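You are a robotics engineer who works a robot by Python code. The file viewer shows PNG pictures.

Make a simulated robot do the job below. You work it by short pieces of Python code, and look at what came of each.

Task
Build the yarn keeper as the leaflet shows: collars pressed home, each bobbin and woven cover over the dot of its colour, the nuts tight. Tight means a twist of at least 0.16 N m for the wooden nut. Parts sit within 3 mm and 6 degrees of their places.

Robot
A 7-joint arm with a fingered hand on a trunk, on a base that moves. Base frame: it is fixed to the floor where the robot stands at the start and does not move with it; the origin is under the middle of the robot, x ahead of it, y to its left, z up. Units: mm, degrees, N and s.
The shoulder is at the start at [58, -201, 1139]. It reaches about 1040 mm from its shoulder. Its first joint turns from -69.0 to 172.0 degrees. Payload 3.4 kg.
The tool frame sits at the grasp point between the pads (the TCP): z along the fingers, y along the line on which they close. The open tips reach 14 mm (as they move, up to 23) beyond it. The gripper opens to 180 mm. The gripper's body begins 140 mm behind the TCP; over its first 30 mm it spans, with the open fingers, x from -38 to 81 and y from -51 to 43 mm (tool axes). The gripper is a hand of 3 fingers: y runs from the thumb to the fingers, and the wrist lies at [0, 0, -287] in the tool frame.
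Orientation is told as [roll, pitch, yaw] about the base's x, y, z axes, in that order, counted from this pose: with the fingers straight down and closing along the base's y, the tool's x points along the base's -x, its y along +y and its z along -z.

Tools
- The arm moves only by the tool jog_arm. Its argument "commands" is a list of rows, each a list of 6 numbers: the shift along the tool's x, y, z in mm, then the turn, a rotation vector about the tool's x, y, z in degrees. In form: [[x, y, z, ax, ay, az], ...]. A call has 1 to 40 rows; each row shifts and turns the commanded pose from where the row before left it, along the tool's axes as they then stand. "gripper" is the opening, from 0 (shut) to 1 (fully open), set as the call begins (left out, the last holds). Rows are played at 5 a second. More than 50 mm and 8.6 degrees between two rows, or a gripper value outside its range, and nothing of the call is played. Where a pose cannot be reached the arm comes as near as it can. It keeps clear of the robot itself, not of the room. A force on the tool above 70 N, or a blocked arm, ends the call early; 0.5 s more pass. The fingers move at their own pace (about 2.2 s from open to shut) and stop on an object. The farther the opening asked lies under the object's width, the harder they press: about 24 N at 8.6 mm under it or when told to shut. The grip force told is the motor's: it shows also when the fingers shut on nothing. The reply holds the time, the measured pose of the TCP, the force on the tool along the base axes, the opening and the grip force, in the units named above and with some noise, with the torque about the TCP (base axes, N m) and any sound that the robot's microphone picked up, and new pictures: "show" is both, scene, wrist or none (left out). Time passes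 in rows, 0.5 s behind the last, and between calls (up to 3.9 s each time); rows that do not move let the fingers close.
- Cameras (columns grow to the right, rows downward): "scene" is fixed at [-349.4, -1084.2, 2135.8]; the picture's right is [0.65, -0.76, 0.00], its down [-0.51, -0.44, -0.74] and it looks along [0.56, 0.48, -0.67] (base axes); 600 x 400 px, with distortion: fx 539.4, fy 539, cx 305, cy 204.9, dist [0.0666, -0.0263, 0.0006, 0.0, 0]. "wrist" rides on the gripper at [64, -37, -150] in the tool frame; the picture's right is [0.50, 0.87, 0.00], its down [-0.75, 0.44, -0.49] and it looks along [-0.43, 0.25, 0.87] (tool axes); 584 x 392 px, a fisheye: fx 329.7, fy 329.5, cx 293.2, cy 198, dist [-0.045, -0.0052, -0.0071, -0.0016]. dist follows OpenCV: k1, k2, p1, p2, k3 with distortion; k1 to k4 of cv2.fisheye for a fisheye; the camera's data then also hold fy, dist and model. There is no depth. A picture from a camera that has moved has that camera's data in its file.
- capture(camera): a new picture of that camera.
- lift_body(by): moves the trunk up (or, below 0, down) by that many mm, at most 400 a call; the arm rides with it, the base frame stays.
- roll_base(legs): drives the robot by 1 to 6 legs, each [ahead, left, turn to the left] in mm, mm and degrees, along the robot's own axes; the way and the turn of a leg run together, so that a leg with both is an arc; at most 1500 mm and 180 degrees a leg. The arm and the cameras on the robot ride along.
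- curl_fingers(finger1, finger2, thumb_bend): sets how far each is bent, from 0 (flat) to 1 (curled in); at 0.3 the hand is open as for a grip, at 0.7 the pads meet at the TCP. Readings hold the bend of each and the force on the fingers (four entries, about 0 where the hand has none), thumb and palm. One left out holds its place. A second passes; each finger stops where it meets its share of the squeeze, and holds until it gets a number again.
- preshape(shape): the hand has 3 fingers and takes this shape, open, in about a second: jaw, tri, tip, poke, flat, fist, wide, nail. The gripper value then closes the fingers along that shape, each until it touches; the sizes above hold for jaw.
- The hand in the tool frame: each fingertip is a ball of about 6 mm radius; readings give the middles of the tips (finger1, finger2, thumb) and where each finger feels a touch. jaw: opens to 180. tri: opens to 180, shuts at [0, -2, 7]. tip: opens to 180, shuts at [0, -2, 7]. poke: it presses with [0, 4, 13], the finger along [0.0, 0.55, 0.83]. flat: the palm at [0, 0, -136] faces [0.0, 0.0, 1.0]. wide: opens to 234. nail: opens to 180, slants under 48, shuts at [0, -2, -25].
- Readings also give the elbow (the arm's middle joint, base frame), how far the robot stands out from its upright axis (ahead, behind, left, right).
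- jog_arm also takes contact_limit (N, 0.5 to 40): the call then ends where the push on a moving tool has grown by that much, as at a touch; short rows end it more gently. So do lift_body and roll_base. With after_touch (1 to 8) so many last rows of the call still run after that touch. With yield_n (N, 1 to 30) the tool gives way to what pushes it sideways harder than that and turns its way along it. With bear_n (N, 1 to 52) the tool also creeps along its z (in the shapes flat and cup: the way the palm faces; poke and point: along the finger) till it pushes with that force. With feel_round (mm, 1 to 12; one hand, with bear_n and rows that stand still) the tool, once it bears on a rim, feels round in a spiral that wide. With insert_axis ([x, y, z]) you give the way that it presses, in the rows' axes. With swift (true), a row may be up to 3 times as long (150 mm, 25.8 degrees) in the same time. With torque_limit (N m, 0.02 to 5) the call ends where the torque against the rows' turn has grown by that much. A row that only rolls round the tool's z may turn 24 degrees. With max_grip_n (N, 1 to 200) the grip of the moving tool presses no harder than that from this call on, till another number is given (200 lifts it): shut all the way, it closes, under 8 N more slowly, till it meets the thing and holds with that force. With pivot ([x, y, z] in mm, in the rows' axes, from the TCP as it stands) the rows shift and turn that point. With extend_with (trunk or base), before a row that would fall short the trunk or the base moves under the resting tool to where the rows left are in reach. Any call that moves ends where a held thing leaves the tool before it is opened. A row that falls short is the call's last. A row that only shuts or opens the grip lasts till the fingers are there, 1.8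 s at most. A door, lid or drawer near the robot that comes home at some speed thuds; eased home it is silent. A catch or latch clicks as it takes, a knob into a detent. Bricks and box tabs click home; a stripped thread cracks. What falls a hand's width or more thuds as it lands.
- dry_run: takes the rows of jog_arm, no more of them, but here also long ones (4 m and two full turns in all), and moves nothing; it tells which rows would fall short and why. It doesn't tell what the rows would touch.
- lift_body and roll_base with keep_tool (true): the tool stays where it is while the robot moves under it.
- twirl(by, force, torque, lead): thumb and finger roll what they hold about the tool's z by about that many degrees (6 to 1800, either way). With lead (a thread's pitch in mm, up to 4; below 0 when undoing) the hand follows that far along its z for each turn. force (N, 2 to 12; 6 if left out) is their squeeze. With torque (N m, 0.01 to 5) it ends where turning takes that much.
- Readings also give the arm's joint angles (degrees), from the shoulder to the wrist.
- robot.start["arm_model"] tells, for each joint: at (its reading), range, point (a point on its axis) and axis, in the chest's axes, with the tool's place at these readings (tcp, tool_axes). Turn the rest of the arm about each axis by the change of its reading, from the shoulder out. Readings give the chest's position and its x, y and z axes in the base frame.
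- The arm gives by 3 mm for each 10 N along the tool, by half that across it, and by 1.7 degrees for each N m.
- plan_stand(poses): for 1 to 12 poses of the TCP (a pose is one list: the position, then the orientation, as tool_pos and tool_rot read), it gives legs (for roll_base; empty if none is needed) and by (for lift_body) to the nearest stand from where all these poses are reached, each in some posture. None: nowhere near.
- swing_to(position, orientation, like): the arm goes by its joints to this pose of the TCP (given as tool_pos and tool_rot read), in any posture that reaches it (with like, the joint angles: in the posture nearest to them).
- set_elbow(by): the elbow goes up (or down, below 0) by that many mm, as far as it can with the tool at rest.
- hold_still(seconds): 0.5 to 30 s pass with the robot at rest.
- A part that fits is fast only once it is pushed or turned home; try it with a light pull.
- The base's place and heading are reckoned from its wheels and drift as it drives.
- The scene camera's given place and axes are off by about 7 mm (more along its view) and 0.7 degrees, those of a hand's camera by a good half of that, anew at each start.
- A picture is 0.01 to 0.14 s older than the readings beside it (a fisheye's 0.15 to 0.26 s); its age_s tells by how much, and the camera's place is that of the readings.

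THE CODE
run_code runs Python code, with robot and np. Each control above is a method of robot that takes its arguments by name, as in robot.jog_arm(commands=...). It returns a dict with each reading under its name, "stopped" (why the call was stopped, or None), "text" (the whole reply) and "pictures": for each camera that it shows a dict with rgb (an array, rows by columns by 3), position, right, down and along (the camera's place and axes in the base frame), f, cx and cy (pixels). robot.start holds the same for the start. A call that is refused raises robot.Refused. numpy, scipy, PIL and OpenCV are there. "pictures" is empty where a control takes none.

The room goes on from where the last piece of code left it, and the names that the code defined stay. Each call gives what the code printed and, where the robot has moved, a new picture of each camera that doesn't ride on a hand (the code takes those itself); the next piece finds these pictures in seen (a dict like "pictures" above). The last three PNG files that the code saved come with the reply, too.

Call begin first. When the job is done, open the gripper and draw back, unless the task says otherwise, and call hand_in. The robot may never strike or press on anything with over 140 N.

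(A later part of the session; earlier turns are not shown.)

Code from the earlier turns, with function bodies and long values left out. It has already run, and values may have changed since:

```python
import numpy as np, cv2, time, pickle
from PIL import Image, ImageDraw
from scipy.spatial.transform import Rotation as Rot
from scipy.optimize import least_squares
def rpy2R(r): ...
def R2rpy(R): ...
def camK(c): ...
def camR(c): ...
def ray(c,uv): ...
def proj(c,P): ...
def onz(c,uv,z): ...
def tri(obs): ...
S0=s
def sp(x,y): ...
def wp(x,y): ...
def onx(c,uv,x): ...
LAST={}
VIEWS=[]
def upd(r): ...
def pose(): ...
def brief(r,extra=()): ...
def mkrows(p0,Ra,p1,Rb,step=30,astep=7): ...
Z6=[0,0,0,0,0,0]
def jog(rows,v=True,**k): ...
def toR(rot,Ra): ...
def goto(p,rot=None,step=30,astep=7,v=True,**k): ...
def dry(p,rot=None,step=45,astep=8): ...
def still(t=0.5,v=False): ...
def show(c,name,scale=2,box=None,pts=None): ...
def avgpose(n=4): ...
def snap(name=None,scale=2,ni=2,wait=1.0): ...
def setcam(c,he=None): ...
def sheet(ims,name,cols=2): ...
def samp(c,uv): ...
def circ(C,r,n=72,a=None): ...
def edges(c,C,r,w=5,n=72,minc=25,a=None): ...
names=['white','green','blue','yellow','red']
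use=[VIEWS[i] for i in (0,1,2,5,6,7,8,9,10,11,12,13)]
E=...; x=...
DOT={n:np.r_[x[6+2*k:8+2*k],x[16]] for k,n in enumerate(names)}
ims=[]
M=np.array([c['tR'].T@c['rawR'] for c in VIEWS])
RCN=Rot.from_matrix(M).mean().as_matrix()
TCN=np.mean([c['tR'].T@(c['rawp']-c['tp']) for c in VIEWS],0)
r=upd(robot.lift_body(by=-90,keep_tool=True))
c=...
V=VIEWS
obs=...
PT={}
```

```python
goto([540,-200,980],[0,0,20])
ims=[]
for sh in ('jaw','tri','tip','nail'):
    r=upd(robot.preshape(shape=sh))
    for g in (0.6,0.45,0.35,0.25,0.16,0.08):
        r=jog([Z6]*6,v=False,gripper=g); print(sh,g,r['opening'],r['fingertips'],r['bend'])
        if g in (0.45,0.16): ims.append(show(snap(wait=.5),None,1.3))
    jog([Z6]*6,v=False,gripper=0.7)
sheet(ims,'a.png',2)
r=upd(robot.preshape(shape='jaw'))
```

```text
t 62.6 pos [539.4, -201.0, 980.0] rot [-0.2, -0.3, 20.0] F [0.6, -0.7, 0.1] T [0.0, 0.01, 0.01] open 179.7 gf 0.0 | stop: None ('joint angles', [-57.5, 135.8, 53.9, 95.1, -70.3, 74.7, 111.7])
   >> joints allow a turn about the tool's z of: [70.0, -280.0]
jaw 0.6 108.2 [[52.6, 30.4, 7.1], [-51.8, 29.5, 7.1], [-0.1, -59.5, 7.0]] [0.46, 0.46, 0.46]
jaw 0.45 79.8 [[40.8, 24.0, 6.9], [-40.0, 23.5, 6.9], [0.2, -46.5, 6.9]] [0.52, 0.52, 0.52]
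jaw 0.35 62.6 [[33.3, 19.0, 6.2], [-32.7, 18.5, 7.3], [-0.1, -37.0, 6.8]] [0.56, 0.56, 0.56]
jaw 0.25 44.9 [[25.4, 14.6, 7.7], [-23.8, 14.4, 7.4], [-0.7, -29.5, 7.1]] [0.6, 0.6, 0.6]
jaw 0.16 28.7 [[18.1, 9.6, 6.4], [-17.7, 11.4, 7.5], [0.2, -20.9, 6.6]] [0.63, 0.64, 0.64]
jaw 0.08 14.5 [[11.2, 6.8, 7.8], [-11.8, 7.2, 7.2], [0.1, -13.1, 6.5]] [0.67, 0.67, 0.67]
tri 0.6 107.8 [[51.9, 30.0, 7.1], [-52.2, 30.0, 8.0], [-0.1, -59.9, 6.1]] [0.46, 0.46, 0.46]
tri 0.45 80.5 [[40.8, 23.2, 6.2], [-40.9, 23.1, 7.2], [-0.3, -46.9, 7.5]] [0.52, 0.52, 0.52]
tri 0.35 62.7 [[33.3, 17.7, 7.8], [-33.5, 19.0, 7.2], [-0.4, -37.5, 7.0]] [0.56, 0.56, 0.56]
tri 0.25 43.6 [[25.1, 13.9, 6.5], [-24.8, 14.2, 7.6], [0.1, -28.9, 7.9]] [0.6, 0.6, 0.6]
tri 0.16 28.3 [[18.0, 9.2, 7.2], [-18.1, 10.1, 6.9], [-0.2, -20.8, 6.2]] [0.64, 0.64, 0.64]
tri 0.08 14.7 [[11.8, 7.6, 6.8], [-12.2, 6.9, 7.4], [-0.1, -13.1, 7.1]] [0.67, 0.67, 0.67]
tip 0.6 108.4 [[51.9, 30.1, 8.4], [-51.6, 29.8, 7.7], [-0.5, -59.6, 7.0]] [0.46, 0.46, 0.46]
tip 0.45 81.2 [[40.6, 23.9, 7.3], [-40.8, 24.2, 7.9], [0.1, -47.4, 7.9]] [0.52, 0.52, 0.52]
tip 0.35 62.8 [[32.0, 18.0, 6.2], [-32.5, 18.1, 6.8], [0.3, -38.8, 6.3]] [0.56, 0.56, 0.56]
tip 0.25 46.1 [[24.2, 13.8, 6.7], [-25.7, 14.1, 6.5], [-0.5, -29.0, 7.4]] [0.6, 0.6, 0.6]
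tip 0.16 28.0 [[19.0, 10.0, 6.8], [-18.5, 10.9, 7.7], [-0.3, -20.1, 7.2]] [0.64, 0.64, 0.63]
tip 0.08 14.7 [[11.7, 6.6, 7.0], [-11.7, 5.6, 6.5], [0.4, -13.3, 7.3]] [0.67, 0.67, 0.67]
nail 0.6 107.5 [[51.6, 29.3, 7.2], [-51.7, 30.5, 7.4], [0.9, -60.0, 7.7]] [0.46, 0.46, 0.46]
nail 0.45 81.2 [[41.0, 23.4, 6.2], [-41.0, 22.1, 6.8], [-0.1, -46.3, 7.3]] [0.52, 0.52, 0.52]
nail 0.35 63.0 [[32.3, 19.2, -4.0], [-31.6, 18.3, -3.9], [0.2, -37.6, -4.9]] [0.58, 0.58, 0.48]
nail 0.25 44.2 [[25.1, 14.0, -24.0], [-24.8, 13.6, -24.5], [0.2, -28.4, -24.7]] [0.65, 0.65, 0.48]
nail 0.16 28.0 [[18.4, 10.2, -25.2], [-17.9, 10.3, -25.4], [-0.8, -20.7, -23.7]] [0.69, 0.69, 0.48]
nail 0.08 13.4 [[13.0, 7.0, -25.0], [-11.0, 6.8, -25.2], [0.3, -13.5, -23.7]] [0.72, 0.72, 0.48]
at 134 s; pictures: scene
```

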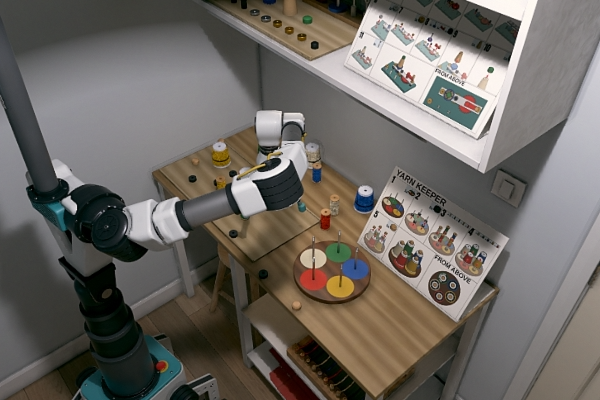

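View /workdir/runs/start0/a.png

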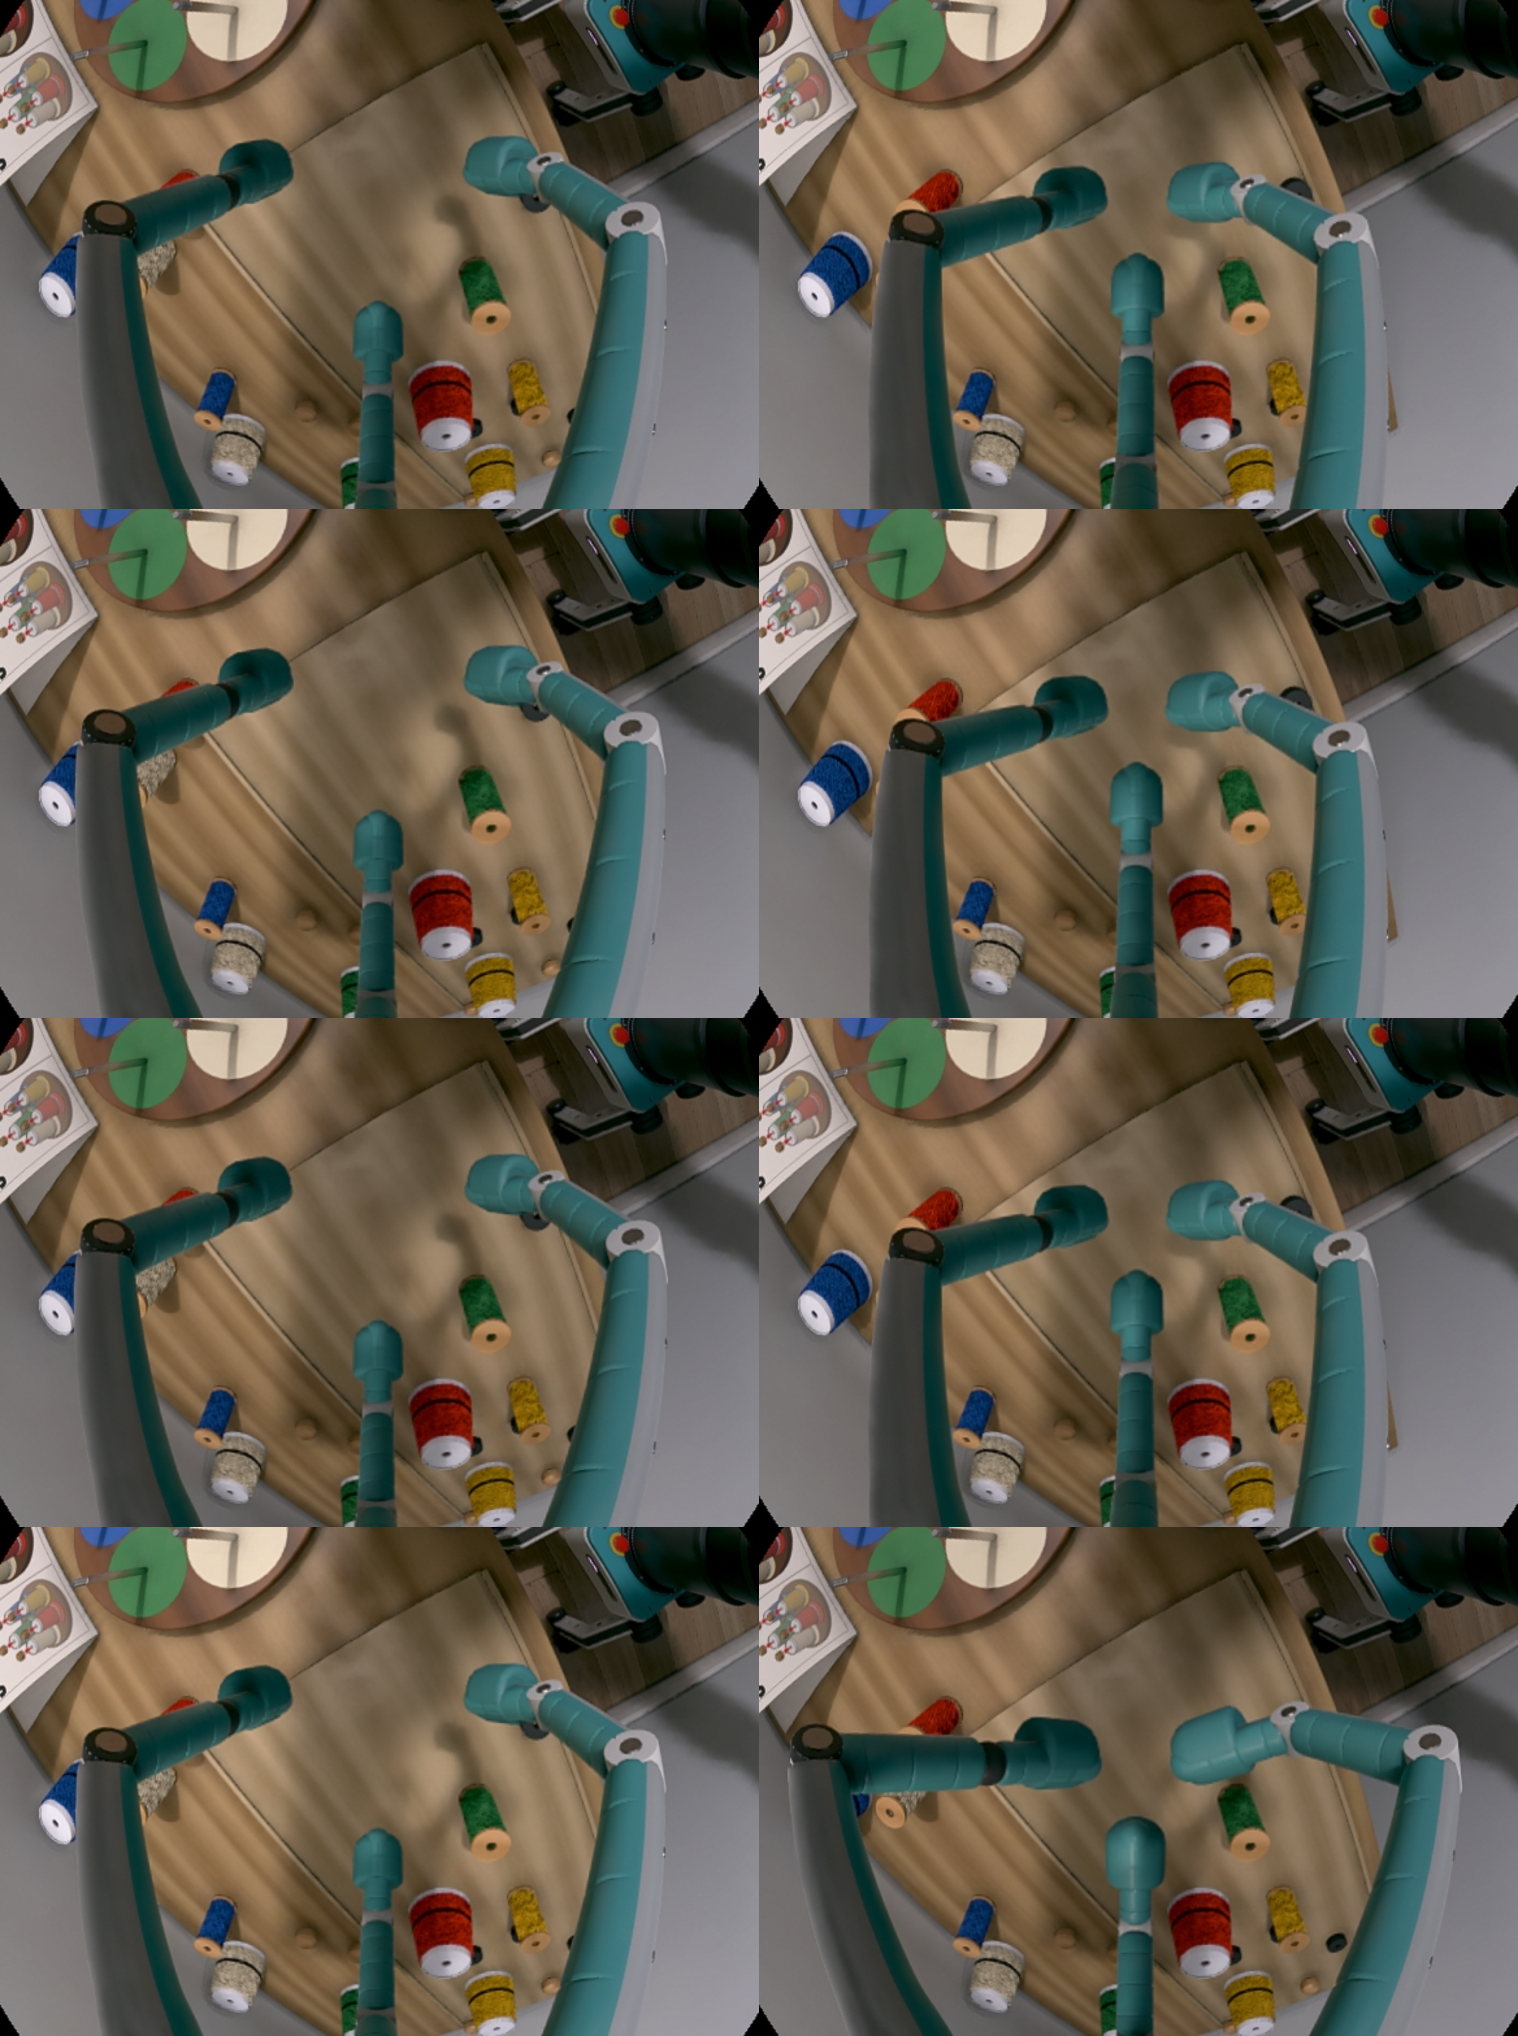

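```python
lib4=r'''
AM=robot.start['arm_model']
AX=np.array(AM['axis'],float); AX/=np.linalg.norm(AX,axis=1)[:,None]; APT=np.array(AM['point'],float); AT=np.array(AM['at']); RNG=np.array(AM['range'])
def rod(a,t):
    K=np.array([[0,-a[2],a[1]],[a[2],0,-a[0]],[-a[1],a[0],0]]); return np.eye(3)+np.sin(t)*K+(1-np.cos(t))*K@K
def fk(q,cp=None,cR=None):
    if cp is None: cp=np.array(LAST['chest position'],float); cR=np.array(LAST['chest axes'],float).T
    R=cR.copy(); t=cp.copy(); pts=[]; axs=[]
    for i in range(7):
        pts.append(R@APT[i]+t); axs.append(R@AX[i])
        Ri=rod(AX[i],np.radians(q[i]-AT[i])); t=t+R@(APT[i]-Ri@APT[i]); R=R@Ri
    return R@np.array(AM['tcp'])+t, R@np.array(AM['tool_axes'],float).T, np.array(pts), np.array(axs)
def ik(p,R,q0,cp=None,cR=None,it=60,marg=3):
    q=np.array(q0,float)
    for k in range(it):
        P,Rr,pts,axs=fk(q,cp,cR)
        e=np.r_[p-P,300*Rot.from_matrix(R@Rr.T).as_rotvec()]
        if np.linalg.norm(e)<0.5: break
        J=np.r_[np.cross(axs,P-pts).T,300*axs.T]
        free=np.ones(7,bool)
        for _ in range(3):
            Jf=J*free; dq=np.degrees(Jf.T@np.linalg.solve(Jf@Jf.T+400*np.eye(6),e))
            bad=((q<=RNG[:,0]+marg)&(dq<0))|((q>=RNG[:,1]-marg)&(dq>0))
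            if not bad.any(): break
            free&=~bad
        dq*=min(1,15/(abs(dq).max()+1e-9)); q=np.clip(q+dq,RNG[:,0]+marg,RNG[:,1]-marg)
    return q,np.linalg.norm(e)
# room axes: u toward the back wall, v toward the left wall
TH=np.radians(-8.5); UU=np.array([np.cos(TH),np.sin(TH),0]); VV=np.array([-np.sin(TH),np.cos(TH),0])
def room(p): p=np.array(p,float); return np.stack([p@UU,p@VV,p[...,2]],-1)
'''
open('lib4.py','w').write(lib4); exec(lib4)
r=still(); P,Rr,pts,axs=fk(r['joint angles']); print(P,R2rpy(Rr),pose()[0],r['tool_rot']); print(pts,r['elbow'],r['chest position'],r['chest axes'],r['trunk travel left (down, up)'])
# scene camera calibration
sc=[(DOT['red'],sp(694,679)),(DOT['yellow'],sp(802,706)),(DOT['blue'],sp(862,635)),(DOT['green'],sp(794,570)),(DOT['white'],sp(694,595)),
 (PT['redbob'],sp(742,406)),(PT['whitebob'],sp(778,349)),(PT['bluebob'],sp(707,219)),(PT['yelbob'],sp(324,273)),(PT['bluecov'],sp(901,321)),(PT['whitecov'],sp(689,146)),(PT['greencov'],sp(503,111)),(PT['yelcov'],sp(318,145)),(PT['nut1'],sp(626,778)),(PT['col3'],sp(372,250)),(PT['col2'],sp(373,490))]
S0['rawp']=np.array(S0['position'],float); S0['rawR']=camR(S0)
def rs(h):
    setcam(S0,h); return np.r_[np.concatenate([proj(S0,P)-u for P,u in sc]),h[:3]/15]
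s1=least_squares(rs,np.zeros(6),loss='soft_l1'); HS=s1.x; print(HS,s1.fun); setcam(S0,HS)
for n,u,z in [('col4',(310,287),797),('col5',(210,270),797),('nut4',(221,202),798),('nut5',(326,120),795),('tabFL',(50,250),780),('tabBL',(497,45),780),('tabBR',(1435,715),780),('tabFR',(945,1148),780)]:
    PT[n]=onz(S0,sp(*u),z)
for n in PT: print(n,PT[n],room(PT[n]))
```

```text
[ 536.   -196.78  981.58] [-0.55 -0.08 19.84] [ 539.3 -201.2  980.1] [-0.3, -0.2, 19.9]
[[  35.23 -125.1  1223.58]
 [  35.15 -200.1  1223.71]
 [ 106.95 -280.56 1264.81]
 [ 299.7  -449.73 1353.21]
 [ 404.07 -397.91 1333.69]
 [ 534.72 -194.33 1268.78]
 [ 534.89 -194.83 1213.83]] [297.6, -450.8, 1355.5] [17.7, -5.7, 1223.9] [[0.9987, 0.0002, -0.051], [0.0, 1.0, 0.0044], [0.051, -0.0044, 0.9987]] [-330.0, 212.0]
[ 6.94 -5.45 -6.24 -1.16  0.08 -0.39] [ 0.23 -0.78 -0.18 -0.5  -0.22 -0.03 -0.06 -0.36  0.02 -0.67  0.21  0.15  0.5   0.55  0.39  0.73 -0.45  0.04  0.72  0.21  0.08  0.58 -0.71 -0.65 -0.29 -0.64
 -0.    0.75 -0.05  0.48 -0.1   0.1   0.46 -0.36 -0.42]
redbob [ 709.67 -282.81  856.39] [ 743.68 -174.81  856.39]
whitebob [ 788.79 -260.79  852.65] [ 818.68 -141.33  852.65]
bluebob [883.   -99.93 855.23] [888.07  31.69 855.23]
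greenbob [557.53 -39.18 864.87] [557.19  43.66 864.87]
yelbob [589.24 112.62 861.32] [566.12 198.48 861.32]
bluecov [ 885.24 -324.56  859.9 ] [ 923.49 -190.15  859.9 ]
whitecov [952.11 -17.67 860.89] [944.26 123.25 860.89]
greencov [882.46 170.85 855.87] [847.51 299.41 855.87]
yelcov [717.27 258.11 863.81] [671.24 361.3  863.81]
redcov [676.35  66.88 862.81] [659.04 166.12 862.81]
col1 [ 411.68 -268.66  789.23] [ 446.86 -204.86  789.23]
col2 [468.4  -71.77 797.87] [473.87  -1.75 797.87]
col3 [689.67 161.04 796.23] [658.29 261.21 796.23]
nut1 [ 386.41 -434.32  793.2 ] [ 446.36 -372.43  793.2 ]
nut2 [833.19  -0.89 792.  ] [824.16 122.28 792.  ]
nut3 [797.57  61.3  792.3 ] [779.75 178.51 792.3 ]
traycorner [ 712.77 -255.71  797.86] [ 742.73 -147.54  797.86]
traycorner2 [ 427.15 -206.74  785.98] [ 453.01 -141.33  785.98]
leafBL [ 722.02 -415.03  783.52] [ 775.44 -303.75  783.52]
tableBL [1058.01  351.34  769.19] [994.45 503.86 769.19]
tableFL [500.79 423.95 774.91] [432.62 493.32 774.91]
tableFR [ 308.32 -757.98  789.64] [ 416.97 -704.08  789.64]
col4 [614.79 166.76 797.  ] [583.39 255.8  797.  ]
col5 [569.06 256.5  797.  ] [524.89 337.8  797.  ]
nut4 [643.55 326.52 798.  ] [588.22 418.05 798.  ]
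nut5 [806.76 351.73 795.  ] [745.91 467.11 795.  ]
tabFL [498.44 412.53 780.  ] [431.99 481.67 780.  ]
tabBL [1036.59  328.35  780.  ] [976.67 477.96 780.  ]
tabBR [ 859.99 -863.94  780.  ] [ 978.24 -727.34  780.  ]
tabFR [ 312.01 -782.72  780.  ] [ 424.27 -728.    780.  ]
at 134 s; pictures: scene
```

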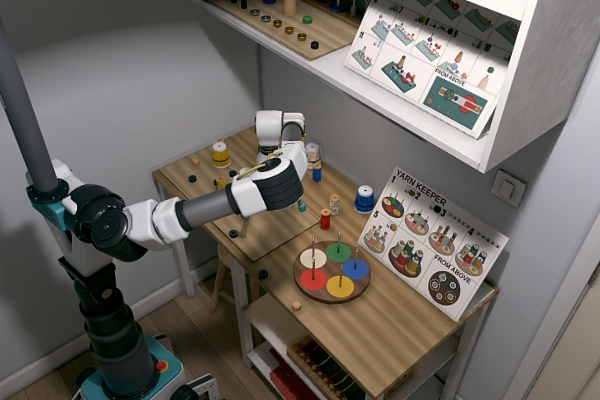

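```python
def onu(c,uv,u):
    d=ray(c,uv); p=np.array(c['position'],float); return p+d*(u-p@UU)/(d@UU)
for u in (980,995):
    b=onu(S0,(566,120),u); print(room(b), room(onz(S0,(483,173),b[2])), room(onz(S0,(204,9),b[2])))
def chest(bx,by,h,z):
    x=np.interp(z,[1141,1224,1313,1440],[41,18,4,4]); pit=np.interp(z,[1141,1224,1313,1440],[7.4,2.9,.6,0])
    Rz=Rot.from_euler('z',h,degrees=True).as_matrix()
    return np.array([bx,by,0])+Rz@np.array([x,-6,z]), Rz@Rot.from_euler('y',pit,degrees=True).as_matrix()
T={'green rod':[630,-404,960],'red rod':[490,-415,820],'yel rod':[524,-495,960],'blue rod':[610,-488,820]}
for n in ('col1','col2','col3','col5','nut1','nut2','nut4','nut5','bluebob','bluecov','whitecov','greencov','yelcov'): T[n]=PT[n]
for st in [(0,0,0,1313),(0,100,10,1313),(80,100,20,1313),(100,150,0,1313),(100,250,-8,1313),(120,100,35,1313)]:
    cp,cR=chest(*st); print(st)
    for n,p in T.items():
        q,e=ik(np.array(p),rpy2R([0,0,st[2]+60]),[50,50,-50,70,30,70,0],cp,cR)
        pts=fk(q,cp,cR)[2]
        print('  ',n,round(e),q.round(),room(pts[3]).round())
```

```text
[ 980.   -723.28 1411.45] [ 674.53 -714.84 1411.45] [ 669.55  337.23 1411.45]
[ 995.   -718.03 1401.99] [ 685.58 -709.48 1401.99] [ 680.54  356.18 1401.99]
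(0, 0, 0, 1313)
   green rod 0 [  92.   51. -106.   59.  -81.   78.   37.] [ 356. -432. 1315.]
   red rod 0 [ 69.  67. -92.  83. -96.  67.  47.] [ 266. -509. 1249.]
   yel rod 0 [ 85.  71. -93.  75. -89.  82.  34.] [ 256. -522. 1299.]
   blue rod 0 [  79.   50. -111.   45.  -73.   64.   22.] [ 351. -430. 1252.]
   col1 0 [  59.   62.  -86.  103. -110.   70.   74.] [ 276. -490. 1208.]
   col2 0 [  75.   32. -103.   91. -104.   69.   93.] [ 401. -325. 1217.]
   col3 38 [  73.  -20. -135.    5.  -51.   66.   54.] [ 356.    4. 1188.]
   col5 19 [  67.  -20.  -79.   26. -116.   75.   77.] [ 347.   11. 1177.]
   nut1 0 [  50.   79.  -80.   97. -101.   62.   50.] [ 189. -550. 1253.]
   nut2 94 [  75.   -7. -144.    5.  -37.   59.   40.] [ 397.  -80. 1188.]
   nut4 92 [  68.  -20.  -80.   24. -114.   66.   75.] [ 350.   12. 1184.]
   nut5 199 [ 71. -20. -91.   5. -85.  51.  50.] [ 353.   13. 1194.]
   bluebob 104 [  80.    0. -144.    5.  -35.   62.   33.] [ 417. -122. 1217.]
   bluecov 108 [  80.   14. -144.    5.  -32.   62.   18.] [ 424. -219. 1219.]
   whitecov 164 [  80.   -4. -144.    5.  -35.   56.   37.] [ 411.  -93. 1220.]
   greencov 157 [  79.  -16. -144.    5.  -38.   56.   49.] [ 381.  -19. 1218.]
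   yelcov 95 [ 76. -20. -90.   5. -87.  68.  53.] [ 363.   15. 1227.]
(0, 100, 10, 1313)
   green rod 0 [  92.   69. -106.   55.  -81.   79.   15.] [ 336. -363. 1313.]
   red rod 0 [ 56.  84. -85.  77. -86.  61.  22.] [ 246. -426. 1279.]
   yel rod 0 [ 80.  87. -91.  66. -86.  80.   9.] [ 240. -430. 1307.]
   blue rod 0 [  76.   63. -116.   35.  -59.   63.   -5.] [ 353. -339. 1252.]
   col1 0 [  41.   84.  -74.  103. -103.   59.   52.] [ 241. -427. 1266.]
   col2 0 [  63.   59.  -89.  101. -109.   71.   75.] [ 360. -316. 1211.]
   col3 0 [  79.    6. -119.   28.  -68.   66.   51.] [ 427.   25. 1219.]
   col5 0 [  83.    4. -120.   53.  -77.   61.   78.] [ 430.   36. 1249.]
   nut1 0 [ 32.  95. -76.  89. -82.  46.  21.] [ 196. -449. 1323.]
   nut2 55 [  75.    9. -144.    5.  -33.   63.   23.] [ 426.  -13. 1185.]
   nut4 11 [  74.  -18. -144.    5.  -42.   69.   52.] [ 346.  151. 1185.]
   nut5 120 [  75.  -13. -144.    5.  -39.   57.   46.] [ 367.  127. 1190.]
   bluebob 75 [  79.   17. -144.    5.  -32.   66.   15.] [ 442.  -58. 1216.]
   bluecov 100 [  73.   28. -144.    5.  -24.   70.   -4.] [ 429. -138. 1185.]
   whitecov 154 [  81.   11. -144.    5.  -23.   61.   20.] [ 439.  -20. 1223.]
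   greencov 105 [  80.   -1. -144.    5.  -35.   62.   34.] [ 415.   58. 1217.]
   yelcov 17 [  80.  -11. -144.    5.  -38.   73.   44.] [ 384.  118. 1218.]
(80, 100, 20, 1313)
   green rod 0 [ 62.  98. -78.  80. -83.  75.  12.] [ 349. -401. 1333.]
   red rod 0 [ 20. 107. -78.  94. -67.  34.   7.] [ 341. -397. 1394.]
   yel rod 0 [ 43. 115. -80.  85. -65.  59.  -5.] [ 277. -414. 1417.]
   blue rod 0 [ 46.  92. -87.  63. -66.  54.  -7.] [ 377. -387. 1303.]
   col1 0 [ -18.  107.  -43.  117. -107.   28.   63.] [ 402. -359. 1395.]
   col2 0 [  36.   74.  -67.  120. -117.   71.   77.] [ 429. -332. 1214.]
   col3 0 [  81.   30. -111.   67.  -88.   63.   67.] [ 558.  -42. 1244.]
   col5 0 [  80.   22. -110.   79.  -95.   65.   90.] [ 551.   17. 1239.]
   nut1 0 [  9. 111. -90. 103. -45.  12. -15.] [ 342. -388. 1423.]
   nut2 0 [  77.   33. -114.   35.  -70.   64.   29.] [ 555.  -61. 1226.]
   nut4 0 [  83.    7. -119.   52.  -77.   62.   73.] [ 523.  106. 1247.]
   nut5 46 [  75.   -7. -144.    5.  -38.   65.   40.] [ 463.  173. 1186.]
   bluebob 0 [  80.   33. -120.   18.  -58.   71.   11.] [ 557.  -65. 1239.]
   bluecov 23 [  75.   44. -144.    5.  -25.   72.  -13.] [ 540. -148. 1215.]
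   whitecov 44 [  79.   21. -144.    5.  -32.   70.   11.] [ 548.    4. 1217.]
   greencov 24 [  79.    7. -144.    5.  -35.   72.   26.] [ 519.   97. 1214.]
   yelcov 0 [  87.   17. -115.   53.  -76.   68.   64.] [ 548.   51. 1279.]
(100, 150, 0, 1313)
   green rod 0 [ 88.  71. -98.  65. -86.  80.  24.] [ 334. -358. 1306.]
   red rod 0 [ 54.  85. -83.  82. -89.  61.  27.] [ 240. -400. 1280.]
   yel rod 0 [ 78.  86. -88.  71. -87.  80.  14.] [ 239. -401. 1306.]
   blue rod 0 [  76.   65. -110.   44.  -69.   63.    5.] [ 356. -338. 1258.]
   col1 0 [  34.   86.  -69.  108. -106.   58.   56.] [ 225. -403. 1274.]
   col2 0 [  54.   60.  -81.  112. -116.   75.   84.] [ 351. -321. 1189.]
   col3 0 [  83.   10. -117.   58.  -80.   61.   77.] [ 508.  -17. 1249.]
   col5 0 [  82.    5. -115.   74.  -91.   63.  102.] [ 504.   20. 1245.]
   nut1 0 [ 31.  95. -75.  90. -83.  46.  23.] [ 189. -413. 1324.]
   nut2 6 [  74.    3. -144.    5.  -36.   69.   30.] [ 486.   22. 1180.]
   nut4 0 [  84.  -11. -126.   46.  -69.   60.   84.] [ 476.  122. 1251.]
   nut5 66 [ 71. -20. -87.   5. -99.  65.  55.] [ 432.  176. 1200.]
   bluebob 29 [  79.   10. -144.    5.  -34.   71.   22.] [ 500.  -26. 1214.]
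   bluecov 96 [  83.   29. -144.   15.  -33.   63.    9.] [ 489. -150. 1247.]
   whitecov 77 [  80.    4. -144.    5.  -35.   66.   28.] [ 499.   13. 1219.]
   greencov 50 [  79.   -9. -144.    5.  -38.   69.   42.] [ 476.  102. 1216.]
   yelcov 0 [  88.   -4. -121.   43.  -68.   67.   74.] [ 496.   77. 1279.]
(100, 250, -8, 1313)
   green rod 0 [  95.   53. -121.   37.  -65.   76.   10.] [ 342. -226. 1319.]
   red rod 0 [ 71.  72. -99.  59. -80.  63.  15.] [ 227. -293. 1261.]
   yel rod 0 [  97.   66. -122.   41.  -68.   76.    1.] [ 269. -278. 1321.]
   blue rod 22 [  70.   42. -144.    5.  -21.   70.  -13.] [ 358. -179. 1185.]
   col1 0 [ 49.  81. -80.  93. -98.  60.  44.] [ 161. -313. 1260.]
   col2 0 [  59.   62.  -85.  104. -110.   71.   75.] [ 265. -263. 1210.]
   col3 0 [  83.   12. -117.   58.  -81.   62.   75.] [ 462.   12. 1248.]
   col5 0 [  80.   11. -111.   80.  -96.   65.  102.] [ 461.   21. 1236.]
   nut1 0 [ 53.  83. -88.  69. -80.  57.  12.] [ 150. -316. 1271.]
   nut2 26 [  74.    2. -144.    5.  -36.   67.   30.] [ 448.   66. 1182.]
   nut4 0 [  84.   -6. -123.   55.  -75.   60.   89.] [ 460.  132. 1257.]
   nut5 51 [  67.  -20.  -44.   12. -146.   71.   59.] [ 417.  216. 1192.]
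   bluebob 58 [  79.    9. -144.    5.  -34.   68.   23.] [ 456.   22. 1215.]
   bluecov 154 [  86.   27. -144.   20.  -25.   55.   11.] [ 434.  -96. 1261.]
   whitecov 99 [  80.    3. -144.    5.  -35.   63.   29.] [ 459.   63. 1219.]
   greencov 54 [  79.  -10. -144.    5.  -38.   68.   43.] [ 448.  149. 1216.]
   yelcov 0 [  88.   -1. -120.   48.  -71.   66.   76.] [ 468.   99. 1283.]
(120, 100, 35, 1313)
   green rod 0 [ 38. 125. -89.  92. -55.  48. -16.] [ 404. -336. 1469.]
   red rod 0 [  29.  119. -116.  105.  -28.   12.  -45.] [ 434. -330. 1449.]
   yel rod 0 [  40.  134. -107.   94.  -41.   41.  -40.] [ 345. -341. 1499.]
   blue rod 0 [  32.  109. -110.   78.  -25.   31.  -45.] [ 469. -326. 1395.]
   col1 0 [  0. 111. -99. 128. -29. -19. -36.] [ 509. -286. 1422.]
   col2 0 [ -38.   94.  -10.  131. -124.   53.   84.] [ 550. -266. 1314.]
   col3 0 [  71.   54.  -97.   87. -100.   67.   66.] [ 631.  -63. 1229.]
   col5 0 [  71.   41.  -98.   96. -107.   71.   88.] [ 628.   20. 1210.]
   nut1 0 [  47.  124. -141.  110.  -16.    3.  -69.] [ 371. -363. 1433.]
   nut2 0 [  72.   63. -100.   64.  -85.   62.   31.] [ 622. -121. 1245.]
   nut4 0 [  80.   30. -109.   74.  -92.   64.   76.] [ 620.   99. 1242.]
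   nut5 0 [  78.   15. -116.   26.  -68.   66.   39.] [ 574.  184. 1216.]
   bluebob 0 [  78.   69. -103.   56.  -79.   67.   15.] [ 614. -156. 1274.]
   bluecov 0 [  76.   77. -114.   36.  -59.   66.  -17.] [ 590. -206. 1275.]
   whitecov 0 [  83.   49. -121.   29.  -59.   68.    6.] [ 640.  -25. 1263.]
   greencov 0 [  84.   40. -112.   43.  -73.   68.   31.] [ 637.   39. 1266.]
   yelcov 0 [  83.   42. -104.   76.  -90.   70.   65.] [ 639.   26. 1270.]
at 134 s; pictures: none, as the robot has not moved
```

```python
def topview(c,z,x0,x1,y0,y1,s=1.0,grid=100):
    xs=np.arange(x1,x0,-s); ys=np.arange(y1,y0,-s)
    X,Y=np.meshgrid(xs,ys,indexing='ij'); P=np.c_[X.ravel(),Y.ravel(),np.full(X.size,z)]
    uv=proj(c,P).astype(np.float32).reshape(*X.shape,2)
    im=Image.fromarray(cv2.remap(c['rgb'],uv[...,0],uv[...,1],cv2.INTER_CUBIC)); d=ImageDraw.Draw(im)
    if grid:
        for x in np.arange(np.ceil(x0/grid)*grid,x1,grid): d.line([0,(x1-x)/s,im.width,(x1-x)/s],fill=(255,255,0)); d.text((2,(x1-x)/s),f'x{x:.0f}')
        for y in np.arange(np.ceil(y0/grid)*grid,y1,grid): d.line([(y1-y)/s,0,(y1-y)/s,im.height],fill=(255,255,0)); d.text(((y1-y)/s,2),f'y{y:.0f}')
    return im
sheet([topview(V[1],60,-350,700,-600,700,1.6),topview(S0,60,-350,700,-600,700,1.6),topview(V[8],60,-350,700,-600,700,1.6),topview(seen['scene'],0,-350,700,-600,700,1.6)],'a.png')
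```

```text
at 134 s; pictures: a.png
```

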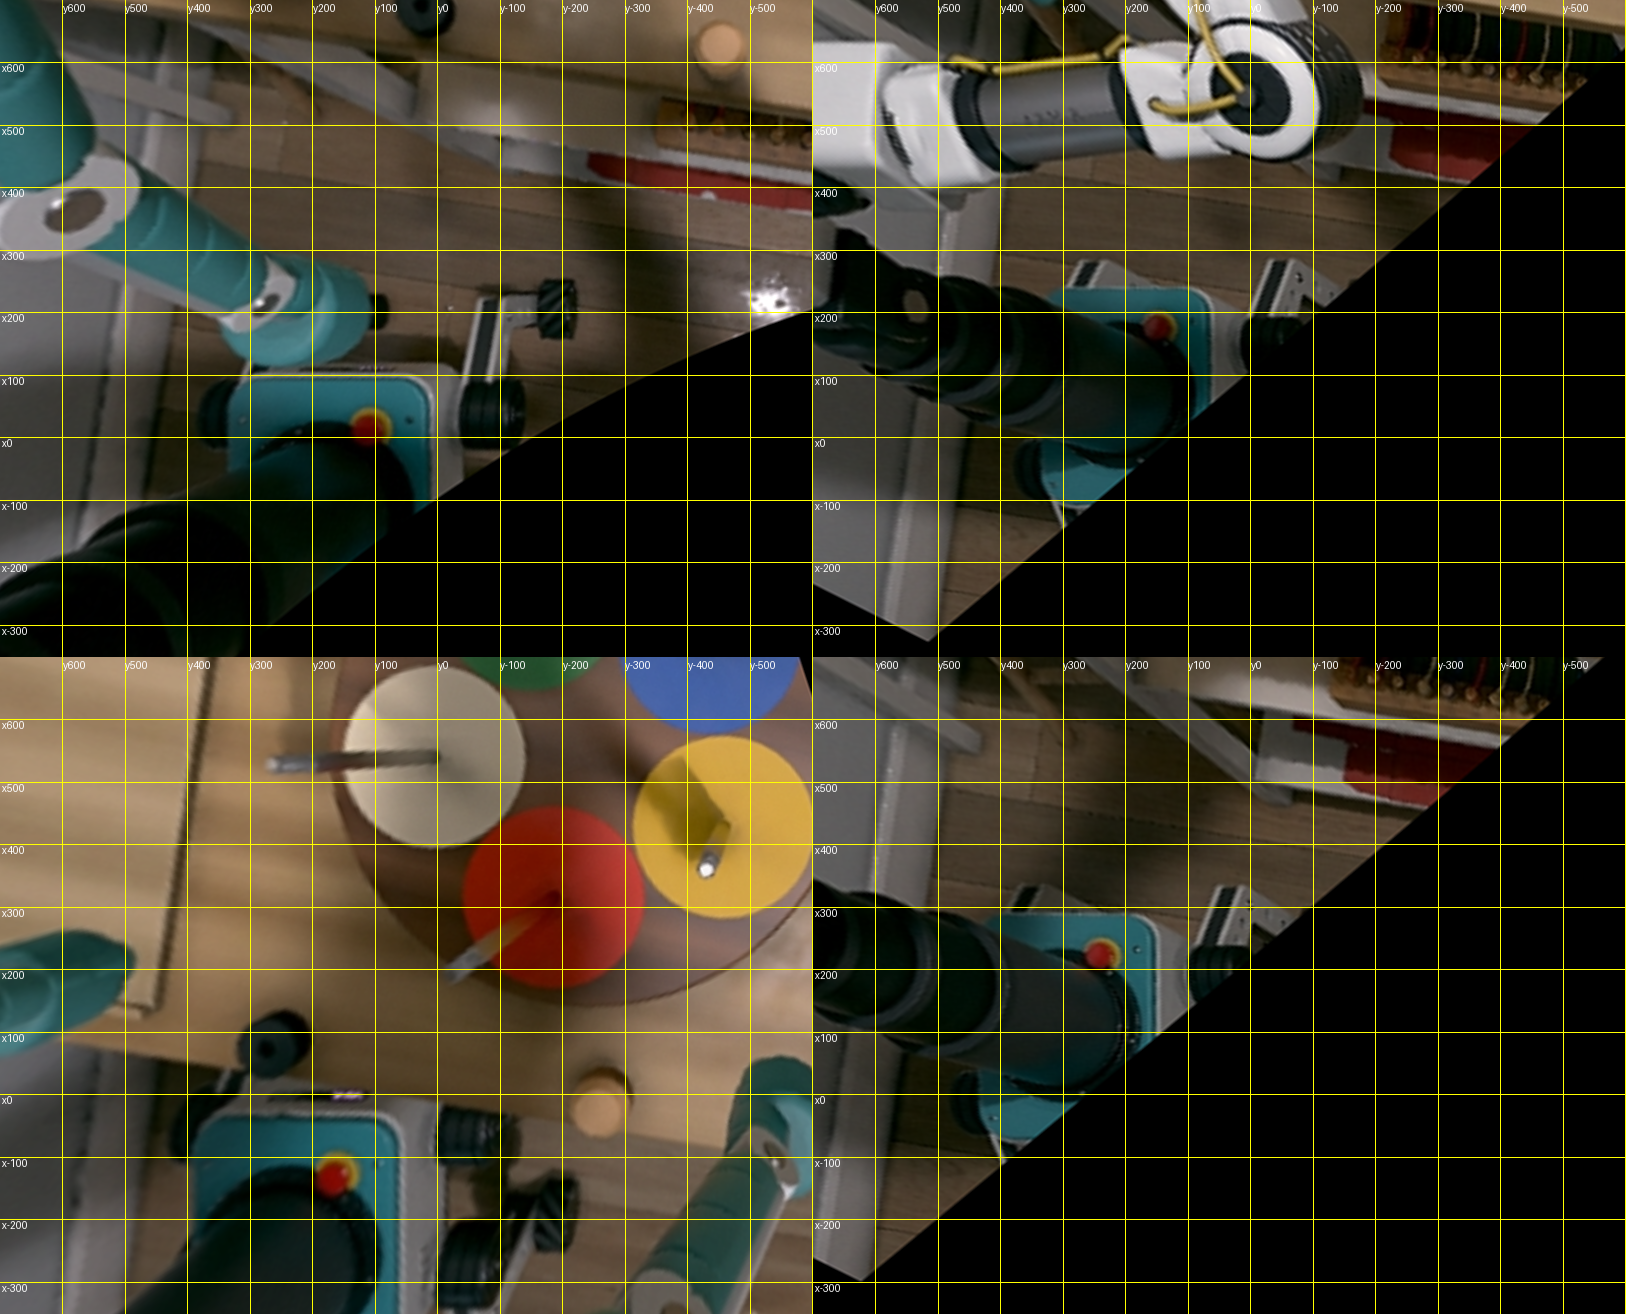

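```python
goto([400,-380,990],[0,0,60],gripper=0.35)
r=upd(robot.lift_body(by=70,keep_tool=True)); brief(r,('elbow','joint angles','chest position'))
q0=np.array(LAST['joint angles']); p,R=pose()
for seed in ([60,75,-60,100,-95,90,50],[40,85,-40,100,-95,90,50],[80,75,-80,100,-95,90,50]):
    q1,e=ik(p,R,seed); print(q1,e,fk(q1)[2][3])
    print(np.array([np.r_[fk(q0+(q1-q0)*t)[0],fk(q0+(q1-q0)*t)[2][3]] for t in np.linspace(0,1,7)]).round())
```

```text
t 136.5 pos [400.4, -379.5, 989.5] rot [0.3, 0.0, 60.1] F [0.2, -0.1, 0.4] T [0.02, 0.02, 0.01] open 57.1 gf 0.0 | stop: None ('joint angles', [-34.8, 99.5, 41.7, 113.1, -81.7, 90.5, 59.1])
   >> joints allow a turn about the tool's z of: [110.0, -230.0]
t 138.3 pos [399.9, -379.8, 989.1] rot [0.3, -0.1, 60.0] F [0.2, -0.1, 0.9] T [-0.02, -0.01, -0.01] open 62.4 gf 0.0 | stop: None ('elbow', [111.3, -573.5, 1340.7]) ('joint angles', [-44.5, 101.3, 38.2, 112.0, -85.5, 80.0, 59.2]) ('chest position', [6.9, -6.9, 1290.3])
[ 60.54  81.73 -58.91 111.04 -93.23  92.5   58.06] 0.04030216972395264 [ 103.83 -578.15 1262.95]
[[ 398. -375.  992.  109. -575. 1339.]
 [ 386. -407.  997.   81. -581. 1335.]
 [ 377. -423.  996.   62. -584. 1319.]
 [ 373. -423.  990.   55. -586. 1299.]
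 [ 377. -412.  985.   61. -585. 1279.]
 [ 386. -395.  984.   79. -583. 1265.]
 [ 400. -380.  989.  104. -578. 1263.]]
[ 43.13  79.3  -38.85 111.12 -95.69  96.51  57.74] 0.38779045402391316 [ 104.05 -575.67 1239.61]
[[ 398. -375.  992.  109. -575. 1339.]
 [ 387. -407.  997.   82. -581. 1331.]
 [ 378. -423.  997.   64. -585. 1314.]
 [ 374. -425.  992.   56. -586. 1291.]
 [ 376. -416.  987.   61. -585. 1268.]
 [ 385. -399.  985.   78. -581. 1250.]
 [ 400. -380.  989.  104. -576. 1240.]]
[ 79.27  82.68 -79.53 111.02 -91.45  89.61  58.19] 0.04607917929725756 [ 104.15 -578.93 1279.89]
[[ 398. -375.  992.  109. -575. 1339.]
 [ 385. -409.  997.   79. -581. 1337.]
 [ 375. -424.  994.   59. -585. 1321.]
 [ 372. -421.  987.   52. -586. 1301.]
 [ 377. -407.  981.   61. -586. 1283.]
 [ 387. -390.  981.   80. -583. 1274.]
 [ 400. -380.  989.  104. -579. 1280.]]
at 138 s; pictures: scene
```

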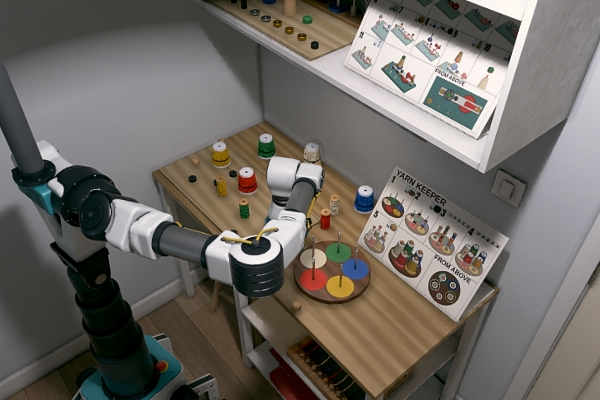

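```python
r=upd(robot.swing_to(position=[400,-380,990],orientation=[0,0,60],like=[60.5,81.7,-58.9,111,-93.2,92.5,58])); brief(r,('elbow','joint angles'))
goto([412,-269,960],[0,0,60],gripper=0.33)
goto([412,-269,860],[0,0,60]); c=snap('a.png'); print(c['id'],LAST['elbow'])
u=proj(c,PT['col1']).round().astype(int); show(c,'b.png',10,(u[0]-40,u[1]-40,u[0]+40,u[1]+40),proj(c,circ(PT['col1'],14,24)))
```

```text
t 143.3 pos [400.7, -380.3, 990.8] rot [0.0, -0.3, 59.9] F [0.0, 0.0, 0.0] T [0.0, 0.01, 0.01] open 62.4 gf 0.0 | stop: None ('elbow', [106.9, -572.7, 1331.0]) ('joint angles', [-33.4, 102.3, 29.5, 112.8, -83.0, 80.6, 58.9])
t 144.7 pos [409.5, -267.7, 958.5] rot [0.2, 0.3, 59.9] F [-0.4, 0.5, -0.4] T [-0.01, -0.03, -0.02] open 59.3 gf 0.1 | stop: None ('joint angles', [-48.3, 122.7, 33.5, 116.4, -79.3, 63.5, 76.2])
   >> joints allow a turn about the tool's z of: [110.0, -250.0]
t 146.2 pos [413.4, -270.5, 859.7] rot [-0.2, 0.0, 60.5] F [-0.1, 0.4, 0.0] T [0.02, 0.04, 0.0] open 59.3 gf 0.1 | stop: None ('joint angles', [-58.7, 131.4, 25.5, 111.9, -84.3, 46.0, 79.4])
   >> joints allow a turn about the tool's z of: [100.0, -250.0]
25 [268.3, -482.0, 1392.8]
at 147 s; pictures: scene, a.png, b.png
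```

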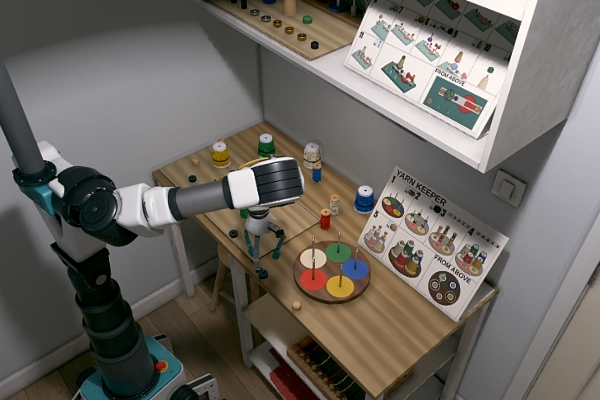

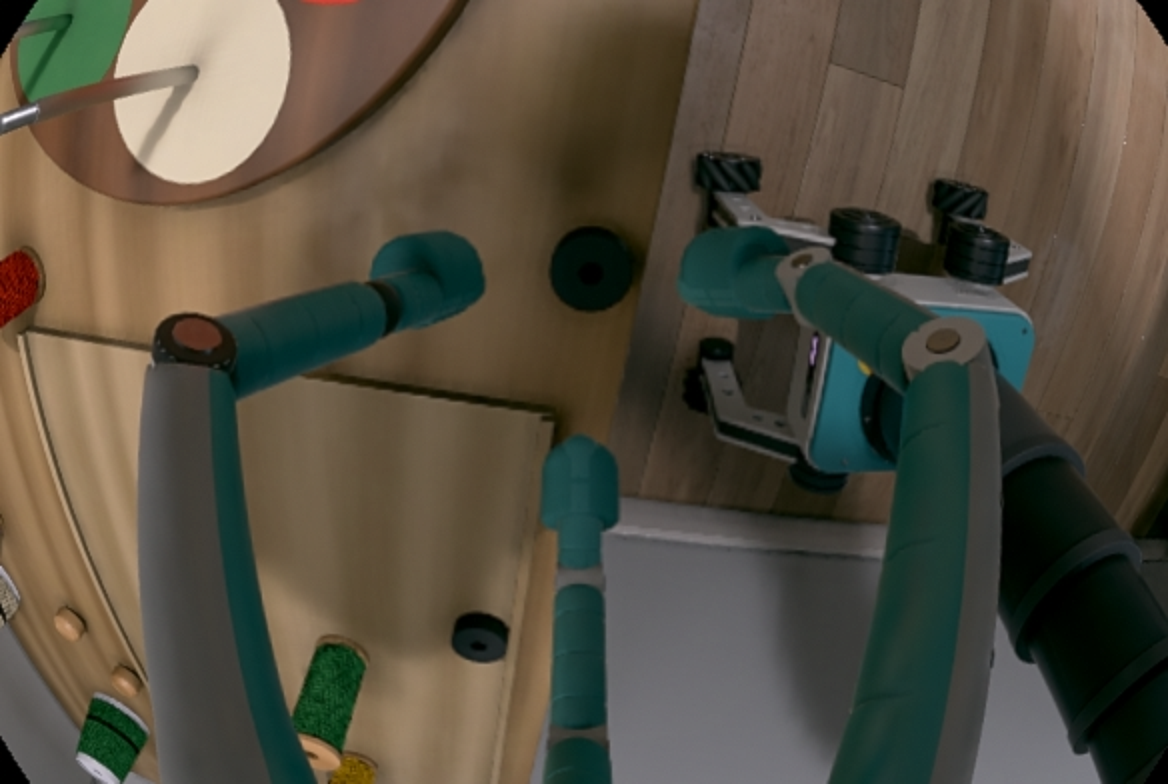

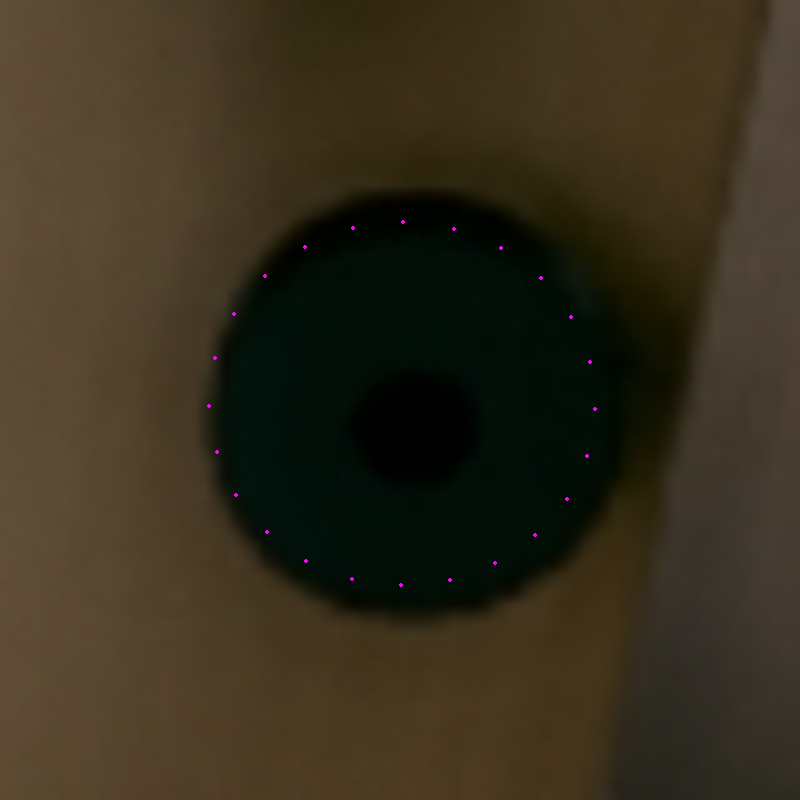

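```python
goto([420,-260,960],[0,0,60])
r=upd(robot.set_elbow(by=-200)); brief(r,('elbow','joint angles'))
r=upd(robot.swing_to(position=[500,-100,980],orientation=[0,0,60],like=[75,40,-95,91,-100,80,85])); brief(r,('elbow','joint angles'))
```

```text
t 148.6 pos [421.6, -259.4, 960.4] rot [-0.1, 0.0, 59.9] F [-0.5, -0.5, 0.2] T [-0.01, 0.05, -0.04] open 59.3 gf 0.1 | stop: None ('joint angles', [-47.1, 129.3, 26.9, 115.0, -76.1, 55.6, 75.8])
   >> joints allow a turn about the tool's z of: [110.0, -250.0]
t 150.0 pos [421.5, -259.4, 960.5] rot [-0.1, 0.0, 59.9] F [0.1, -0.5, 0.5] T [0.02, 0.0, -0.01] open 59.3 gf 0.0 | stop: None ('elbow', [216.3, -530.4, 1359.6]) ('joint angles', [-65.0, 117.9, 53.7, 114.8, -86.2, 72.4, 78.8])
   >> out of reach, approached as far as the arm can: row 1
t 156.2 pos [500.0, -100.4, 980.5] rot [0.4, -0.2, 59.8] F [-0.5, 0.3, -0.1] T [0.0, -0.04, 0.03] open 59.3 gf 0.1 | stop: None ('elbow', [335.3, -385.5, 1410.4]) ('joint angles', [-59.6, 148.1, 50.3, 99.8, -67.7, 64.6, 84.4])
at 156 s; pictures: scene
```

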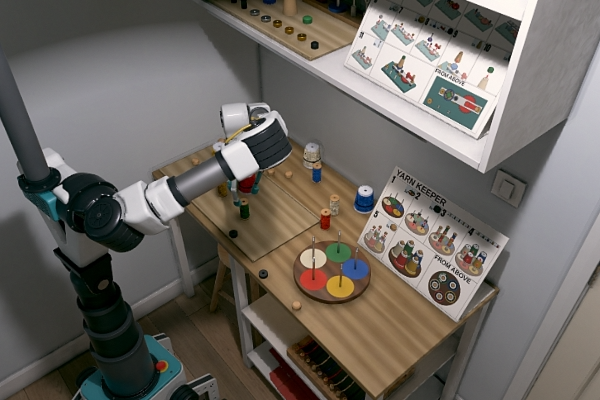

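```python
r=dry([520,60,950],[0,0,60])
r=dry([570,200,900],[0,0,60])
for ps in ([[690,161,810,0,0,60]],[[569,256,810,0,0,60]],[[569,256,810,0,0,60],[630,-404,950,0,0,60],[490,-415,820,0,0,60]],[[807,340,810,0,0,60]],[[950,-18,850,0,0,60]]):
    print(robot.plan_stand(poses=ps)['text'].replace('\n',' '))
```

```text
would fall short: row 1, 2, 3, 4 (row 1: joint 1, 2 at its end (1 is at the shoulder); short by 27.0 mm and 0.0 degrees; another posture of the arm reaches the last pose; with extend_with the robot looks for a place from which the rows are in reach)
fingertips at the last pose, as now bent (base frame): [[489.0, 42.0, 942.0], [519.0, 96.0, 941.0], [551.0, 42.0, 942.0]]
would fall short: row 1, 2, 3, 4, 5, 6, 7, 8 (row 1: joint 1, 2 at its end (1 is at the shoulder); short by 26.0 mm and 0.0 degrees; another posture of the arm reaches the last pose; with extend_with the robot looks for a place from which the rows are in reach)
fingertips at the last pose, as now bent (base frame): [[538.0, 182.0, 891.0], [569.0, 236.0, 891.0], [601.0, 182.0, 891.0]]
legs: [[75.0, 75.0, 0.0]] by: -200.0
legs: [[75.0, 75.0, 0.0]] by: -100.0
legs: [[75.0, 75.0, 0.0]] by: -100.0
legs: [[150.0, 150.0, 0.0], [0.0, 0.0, 15.0]] by: -300.0
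legs: [[225.0, 150.0, 0.0], [0.0, 0.0, 15.0]] by: -200.0
at 156 s; pictures: scene
```

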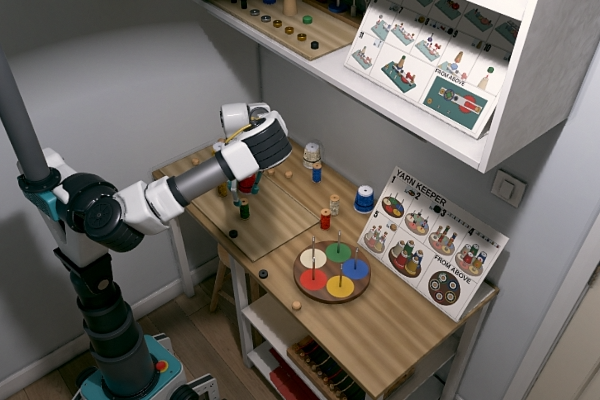

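```python
goto([380,-400,1000],[0,0,60]); print(LAST['elbow'])
q0=np.array(LAST['joint angles'])
for p in ([480,30,1000],[450,-30,1000]):
    q1,e=ik(np.array(p),rpy2R([0,0,60]),[75,30,-95,90,-95,80,90]); print(q1,e)
    print(np.array([np.r_[fk(q0+(q1-q0)*t)[0],fk(q0+(q1-q0)*t)[2][3],fk(q0+(q1-q0)*t)[2][5]] for t in np.linspace(0,1,9)]).round())
```

```text
t 159.0 pos [379.6, -400.5, 1001.3] rot [-0.2, 0.2, 60.3] F [-0.6, -0.3, 0.9] T [0.02, -0.02, 0.0] open 59.3 gf 0.0 | stop: None ('joint angles', [-27.9, 95.5, 29.4, 114.5, -86.3, 88.2, 56.8])
   >> joints allow a turn about the tool's z of: [110.0, -220.0]
[75.7, -581.6, 1299.0]
[ 91.41  22.12 -87.66  92.95 -89.81  92.38 100.82] 0.028779037915005926
[[ 378. -394. 1005.   77. -583. 1303.  377. -390. 1292.]
 [ 375. -393.  978.   53. -586. 1247.  373. -428. 1263.]
 [ 387. -354.  949.   60. -576. 1185.  384. -433. 1226.]
 [ 410. -286.  932.   98. -555. 1133.  414. -401. 1195.]
 [ 435. -201.  932.  159. -522. 1101.  453. -338. 1184.]
 [ 453. -113.  947.  233. -480. 1100.  488. -250. 1197.]
 [ 460.  -38.  967.  305. -430. 1131.  505. -151. 1227.]
 [ 465.   12.  984.  363. -375. 1191.  500.  -53. 1261.]
 [ 480.   30. 1000.  396. -316. 1272.  480.   30. 1287.]]
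[ 91.57  31.95 -87.83 103.58 -89.27  92.2  101.64] 0.06009584967034136
[[ 378. -394. 1005.   77. -583. 1303.  377. -390. 1292.]
 [ 372. -389.  982.   55. -586. 1255.  370. -419. 1268.]
 [ 378. -353.  959.   60. -580. 1201.  377. -420. 1238.]
 [ 395. -292.  945.   91. -564. 1155.  398. -392. 1214.]
 [ 414. -218.  945.  145. -539. 1126.  428. -337. 1206.]
 [ 428. -143.  957.  211. -507. 1122.  454. -264. 1216.]
 [ 434.  -81.  973.  278. -468. 1147.  468. -181. 1240.]
 [ 438.  -40.  987.  334. -424. 1200.  465.  -99. 1267.]
 [ 450.  -30. 1000.  371. -378. 1273.  450.  -30. 1287.]]
at 159 s; pictures: scene
```

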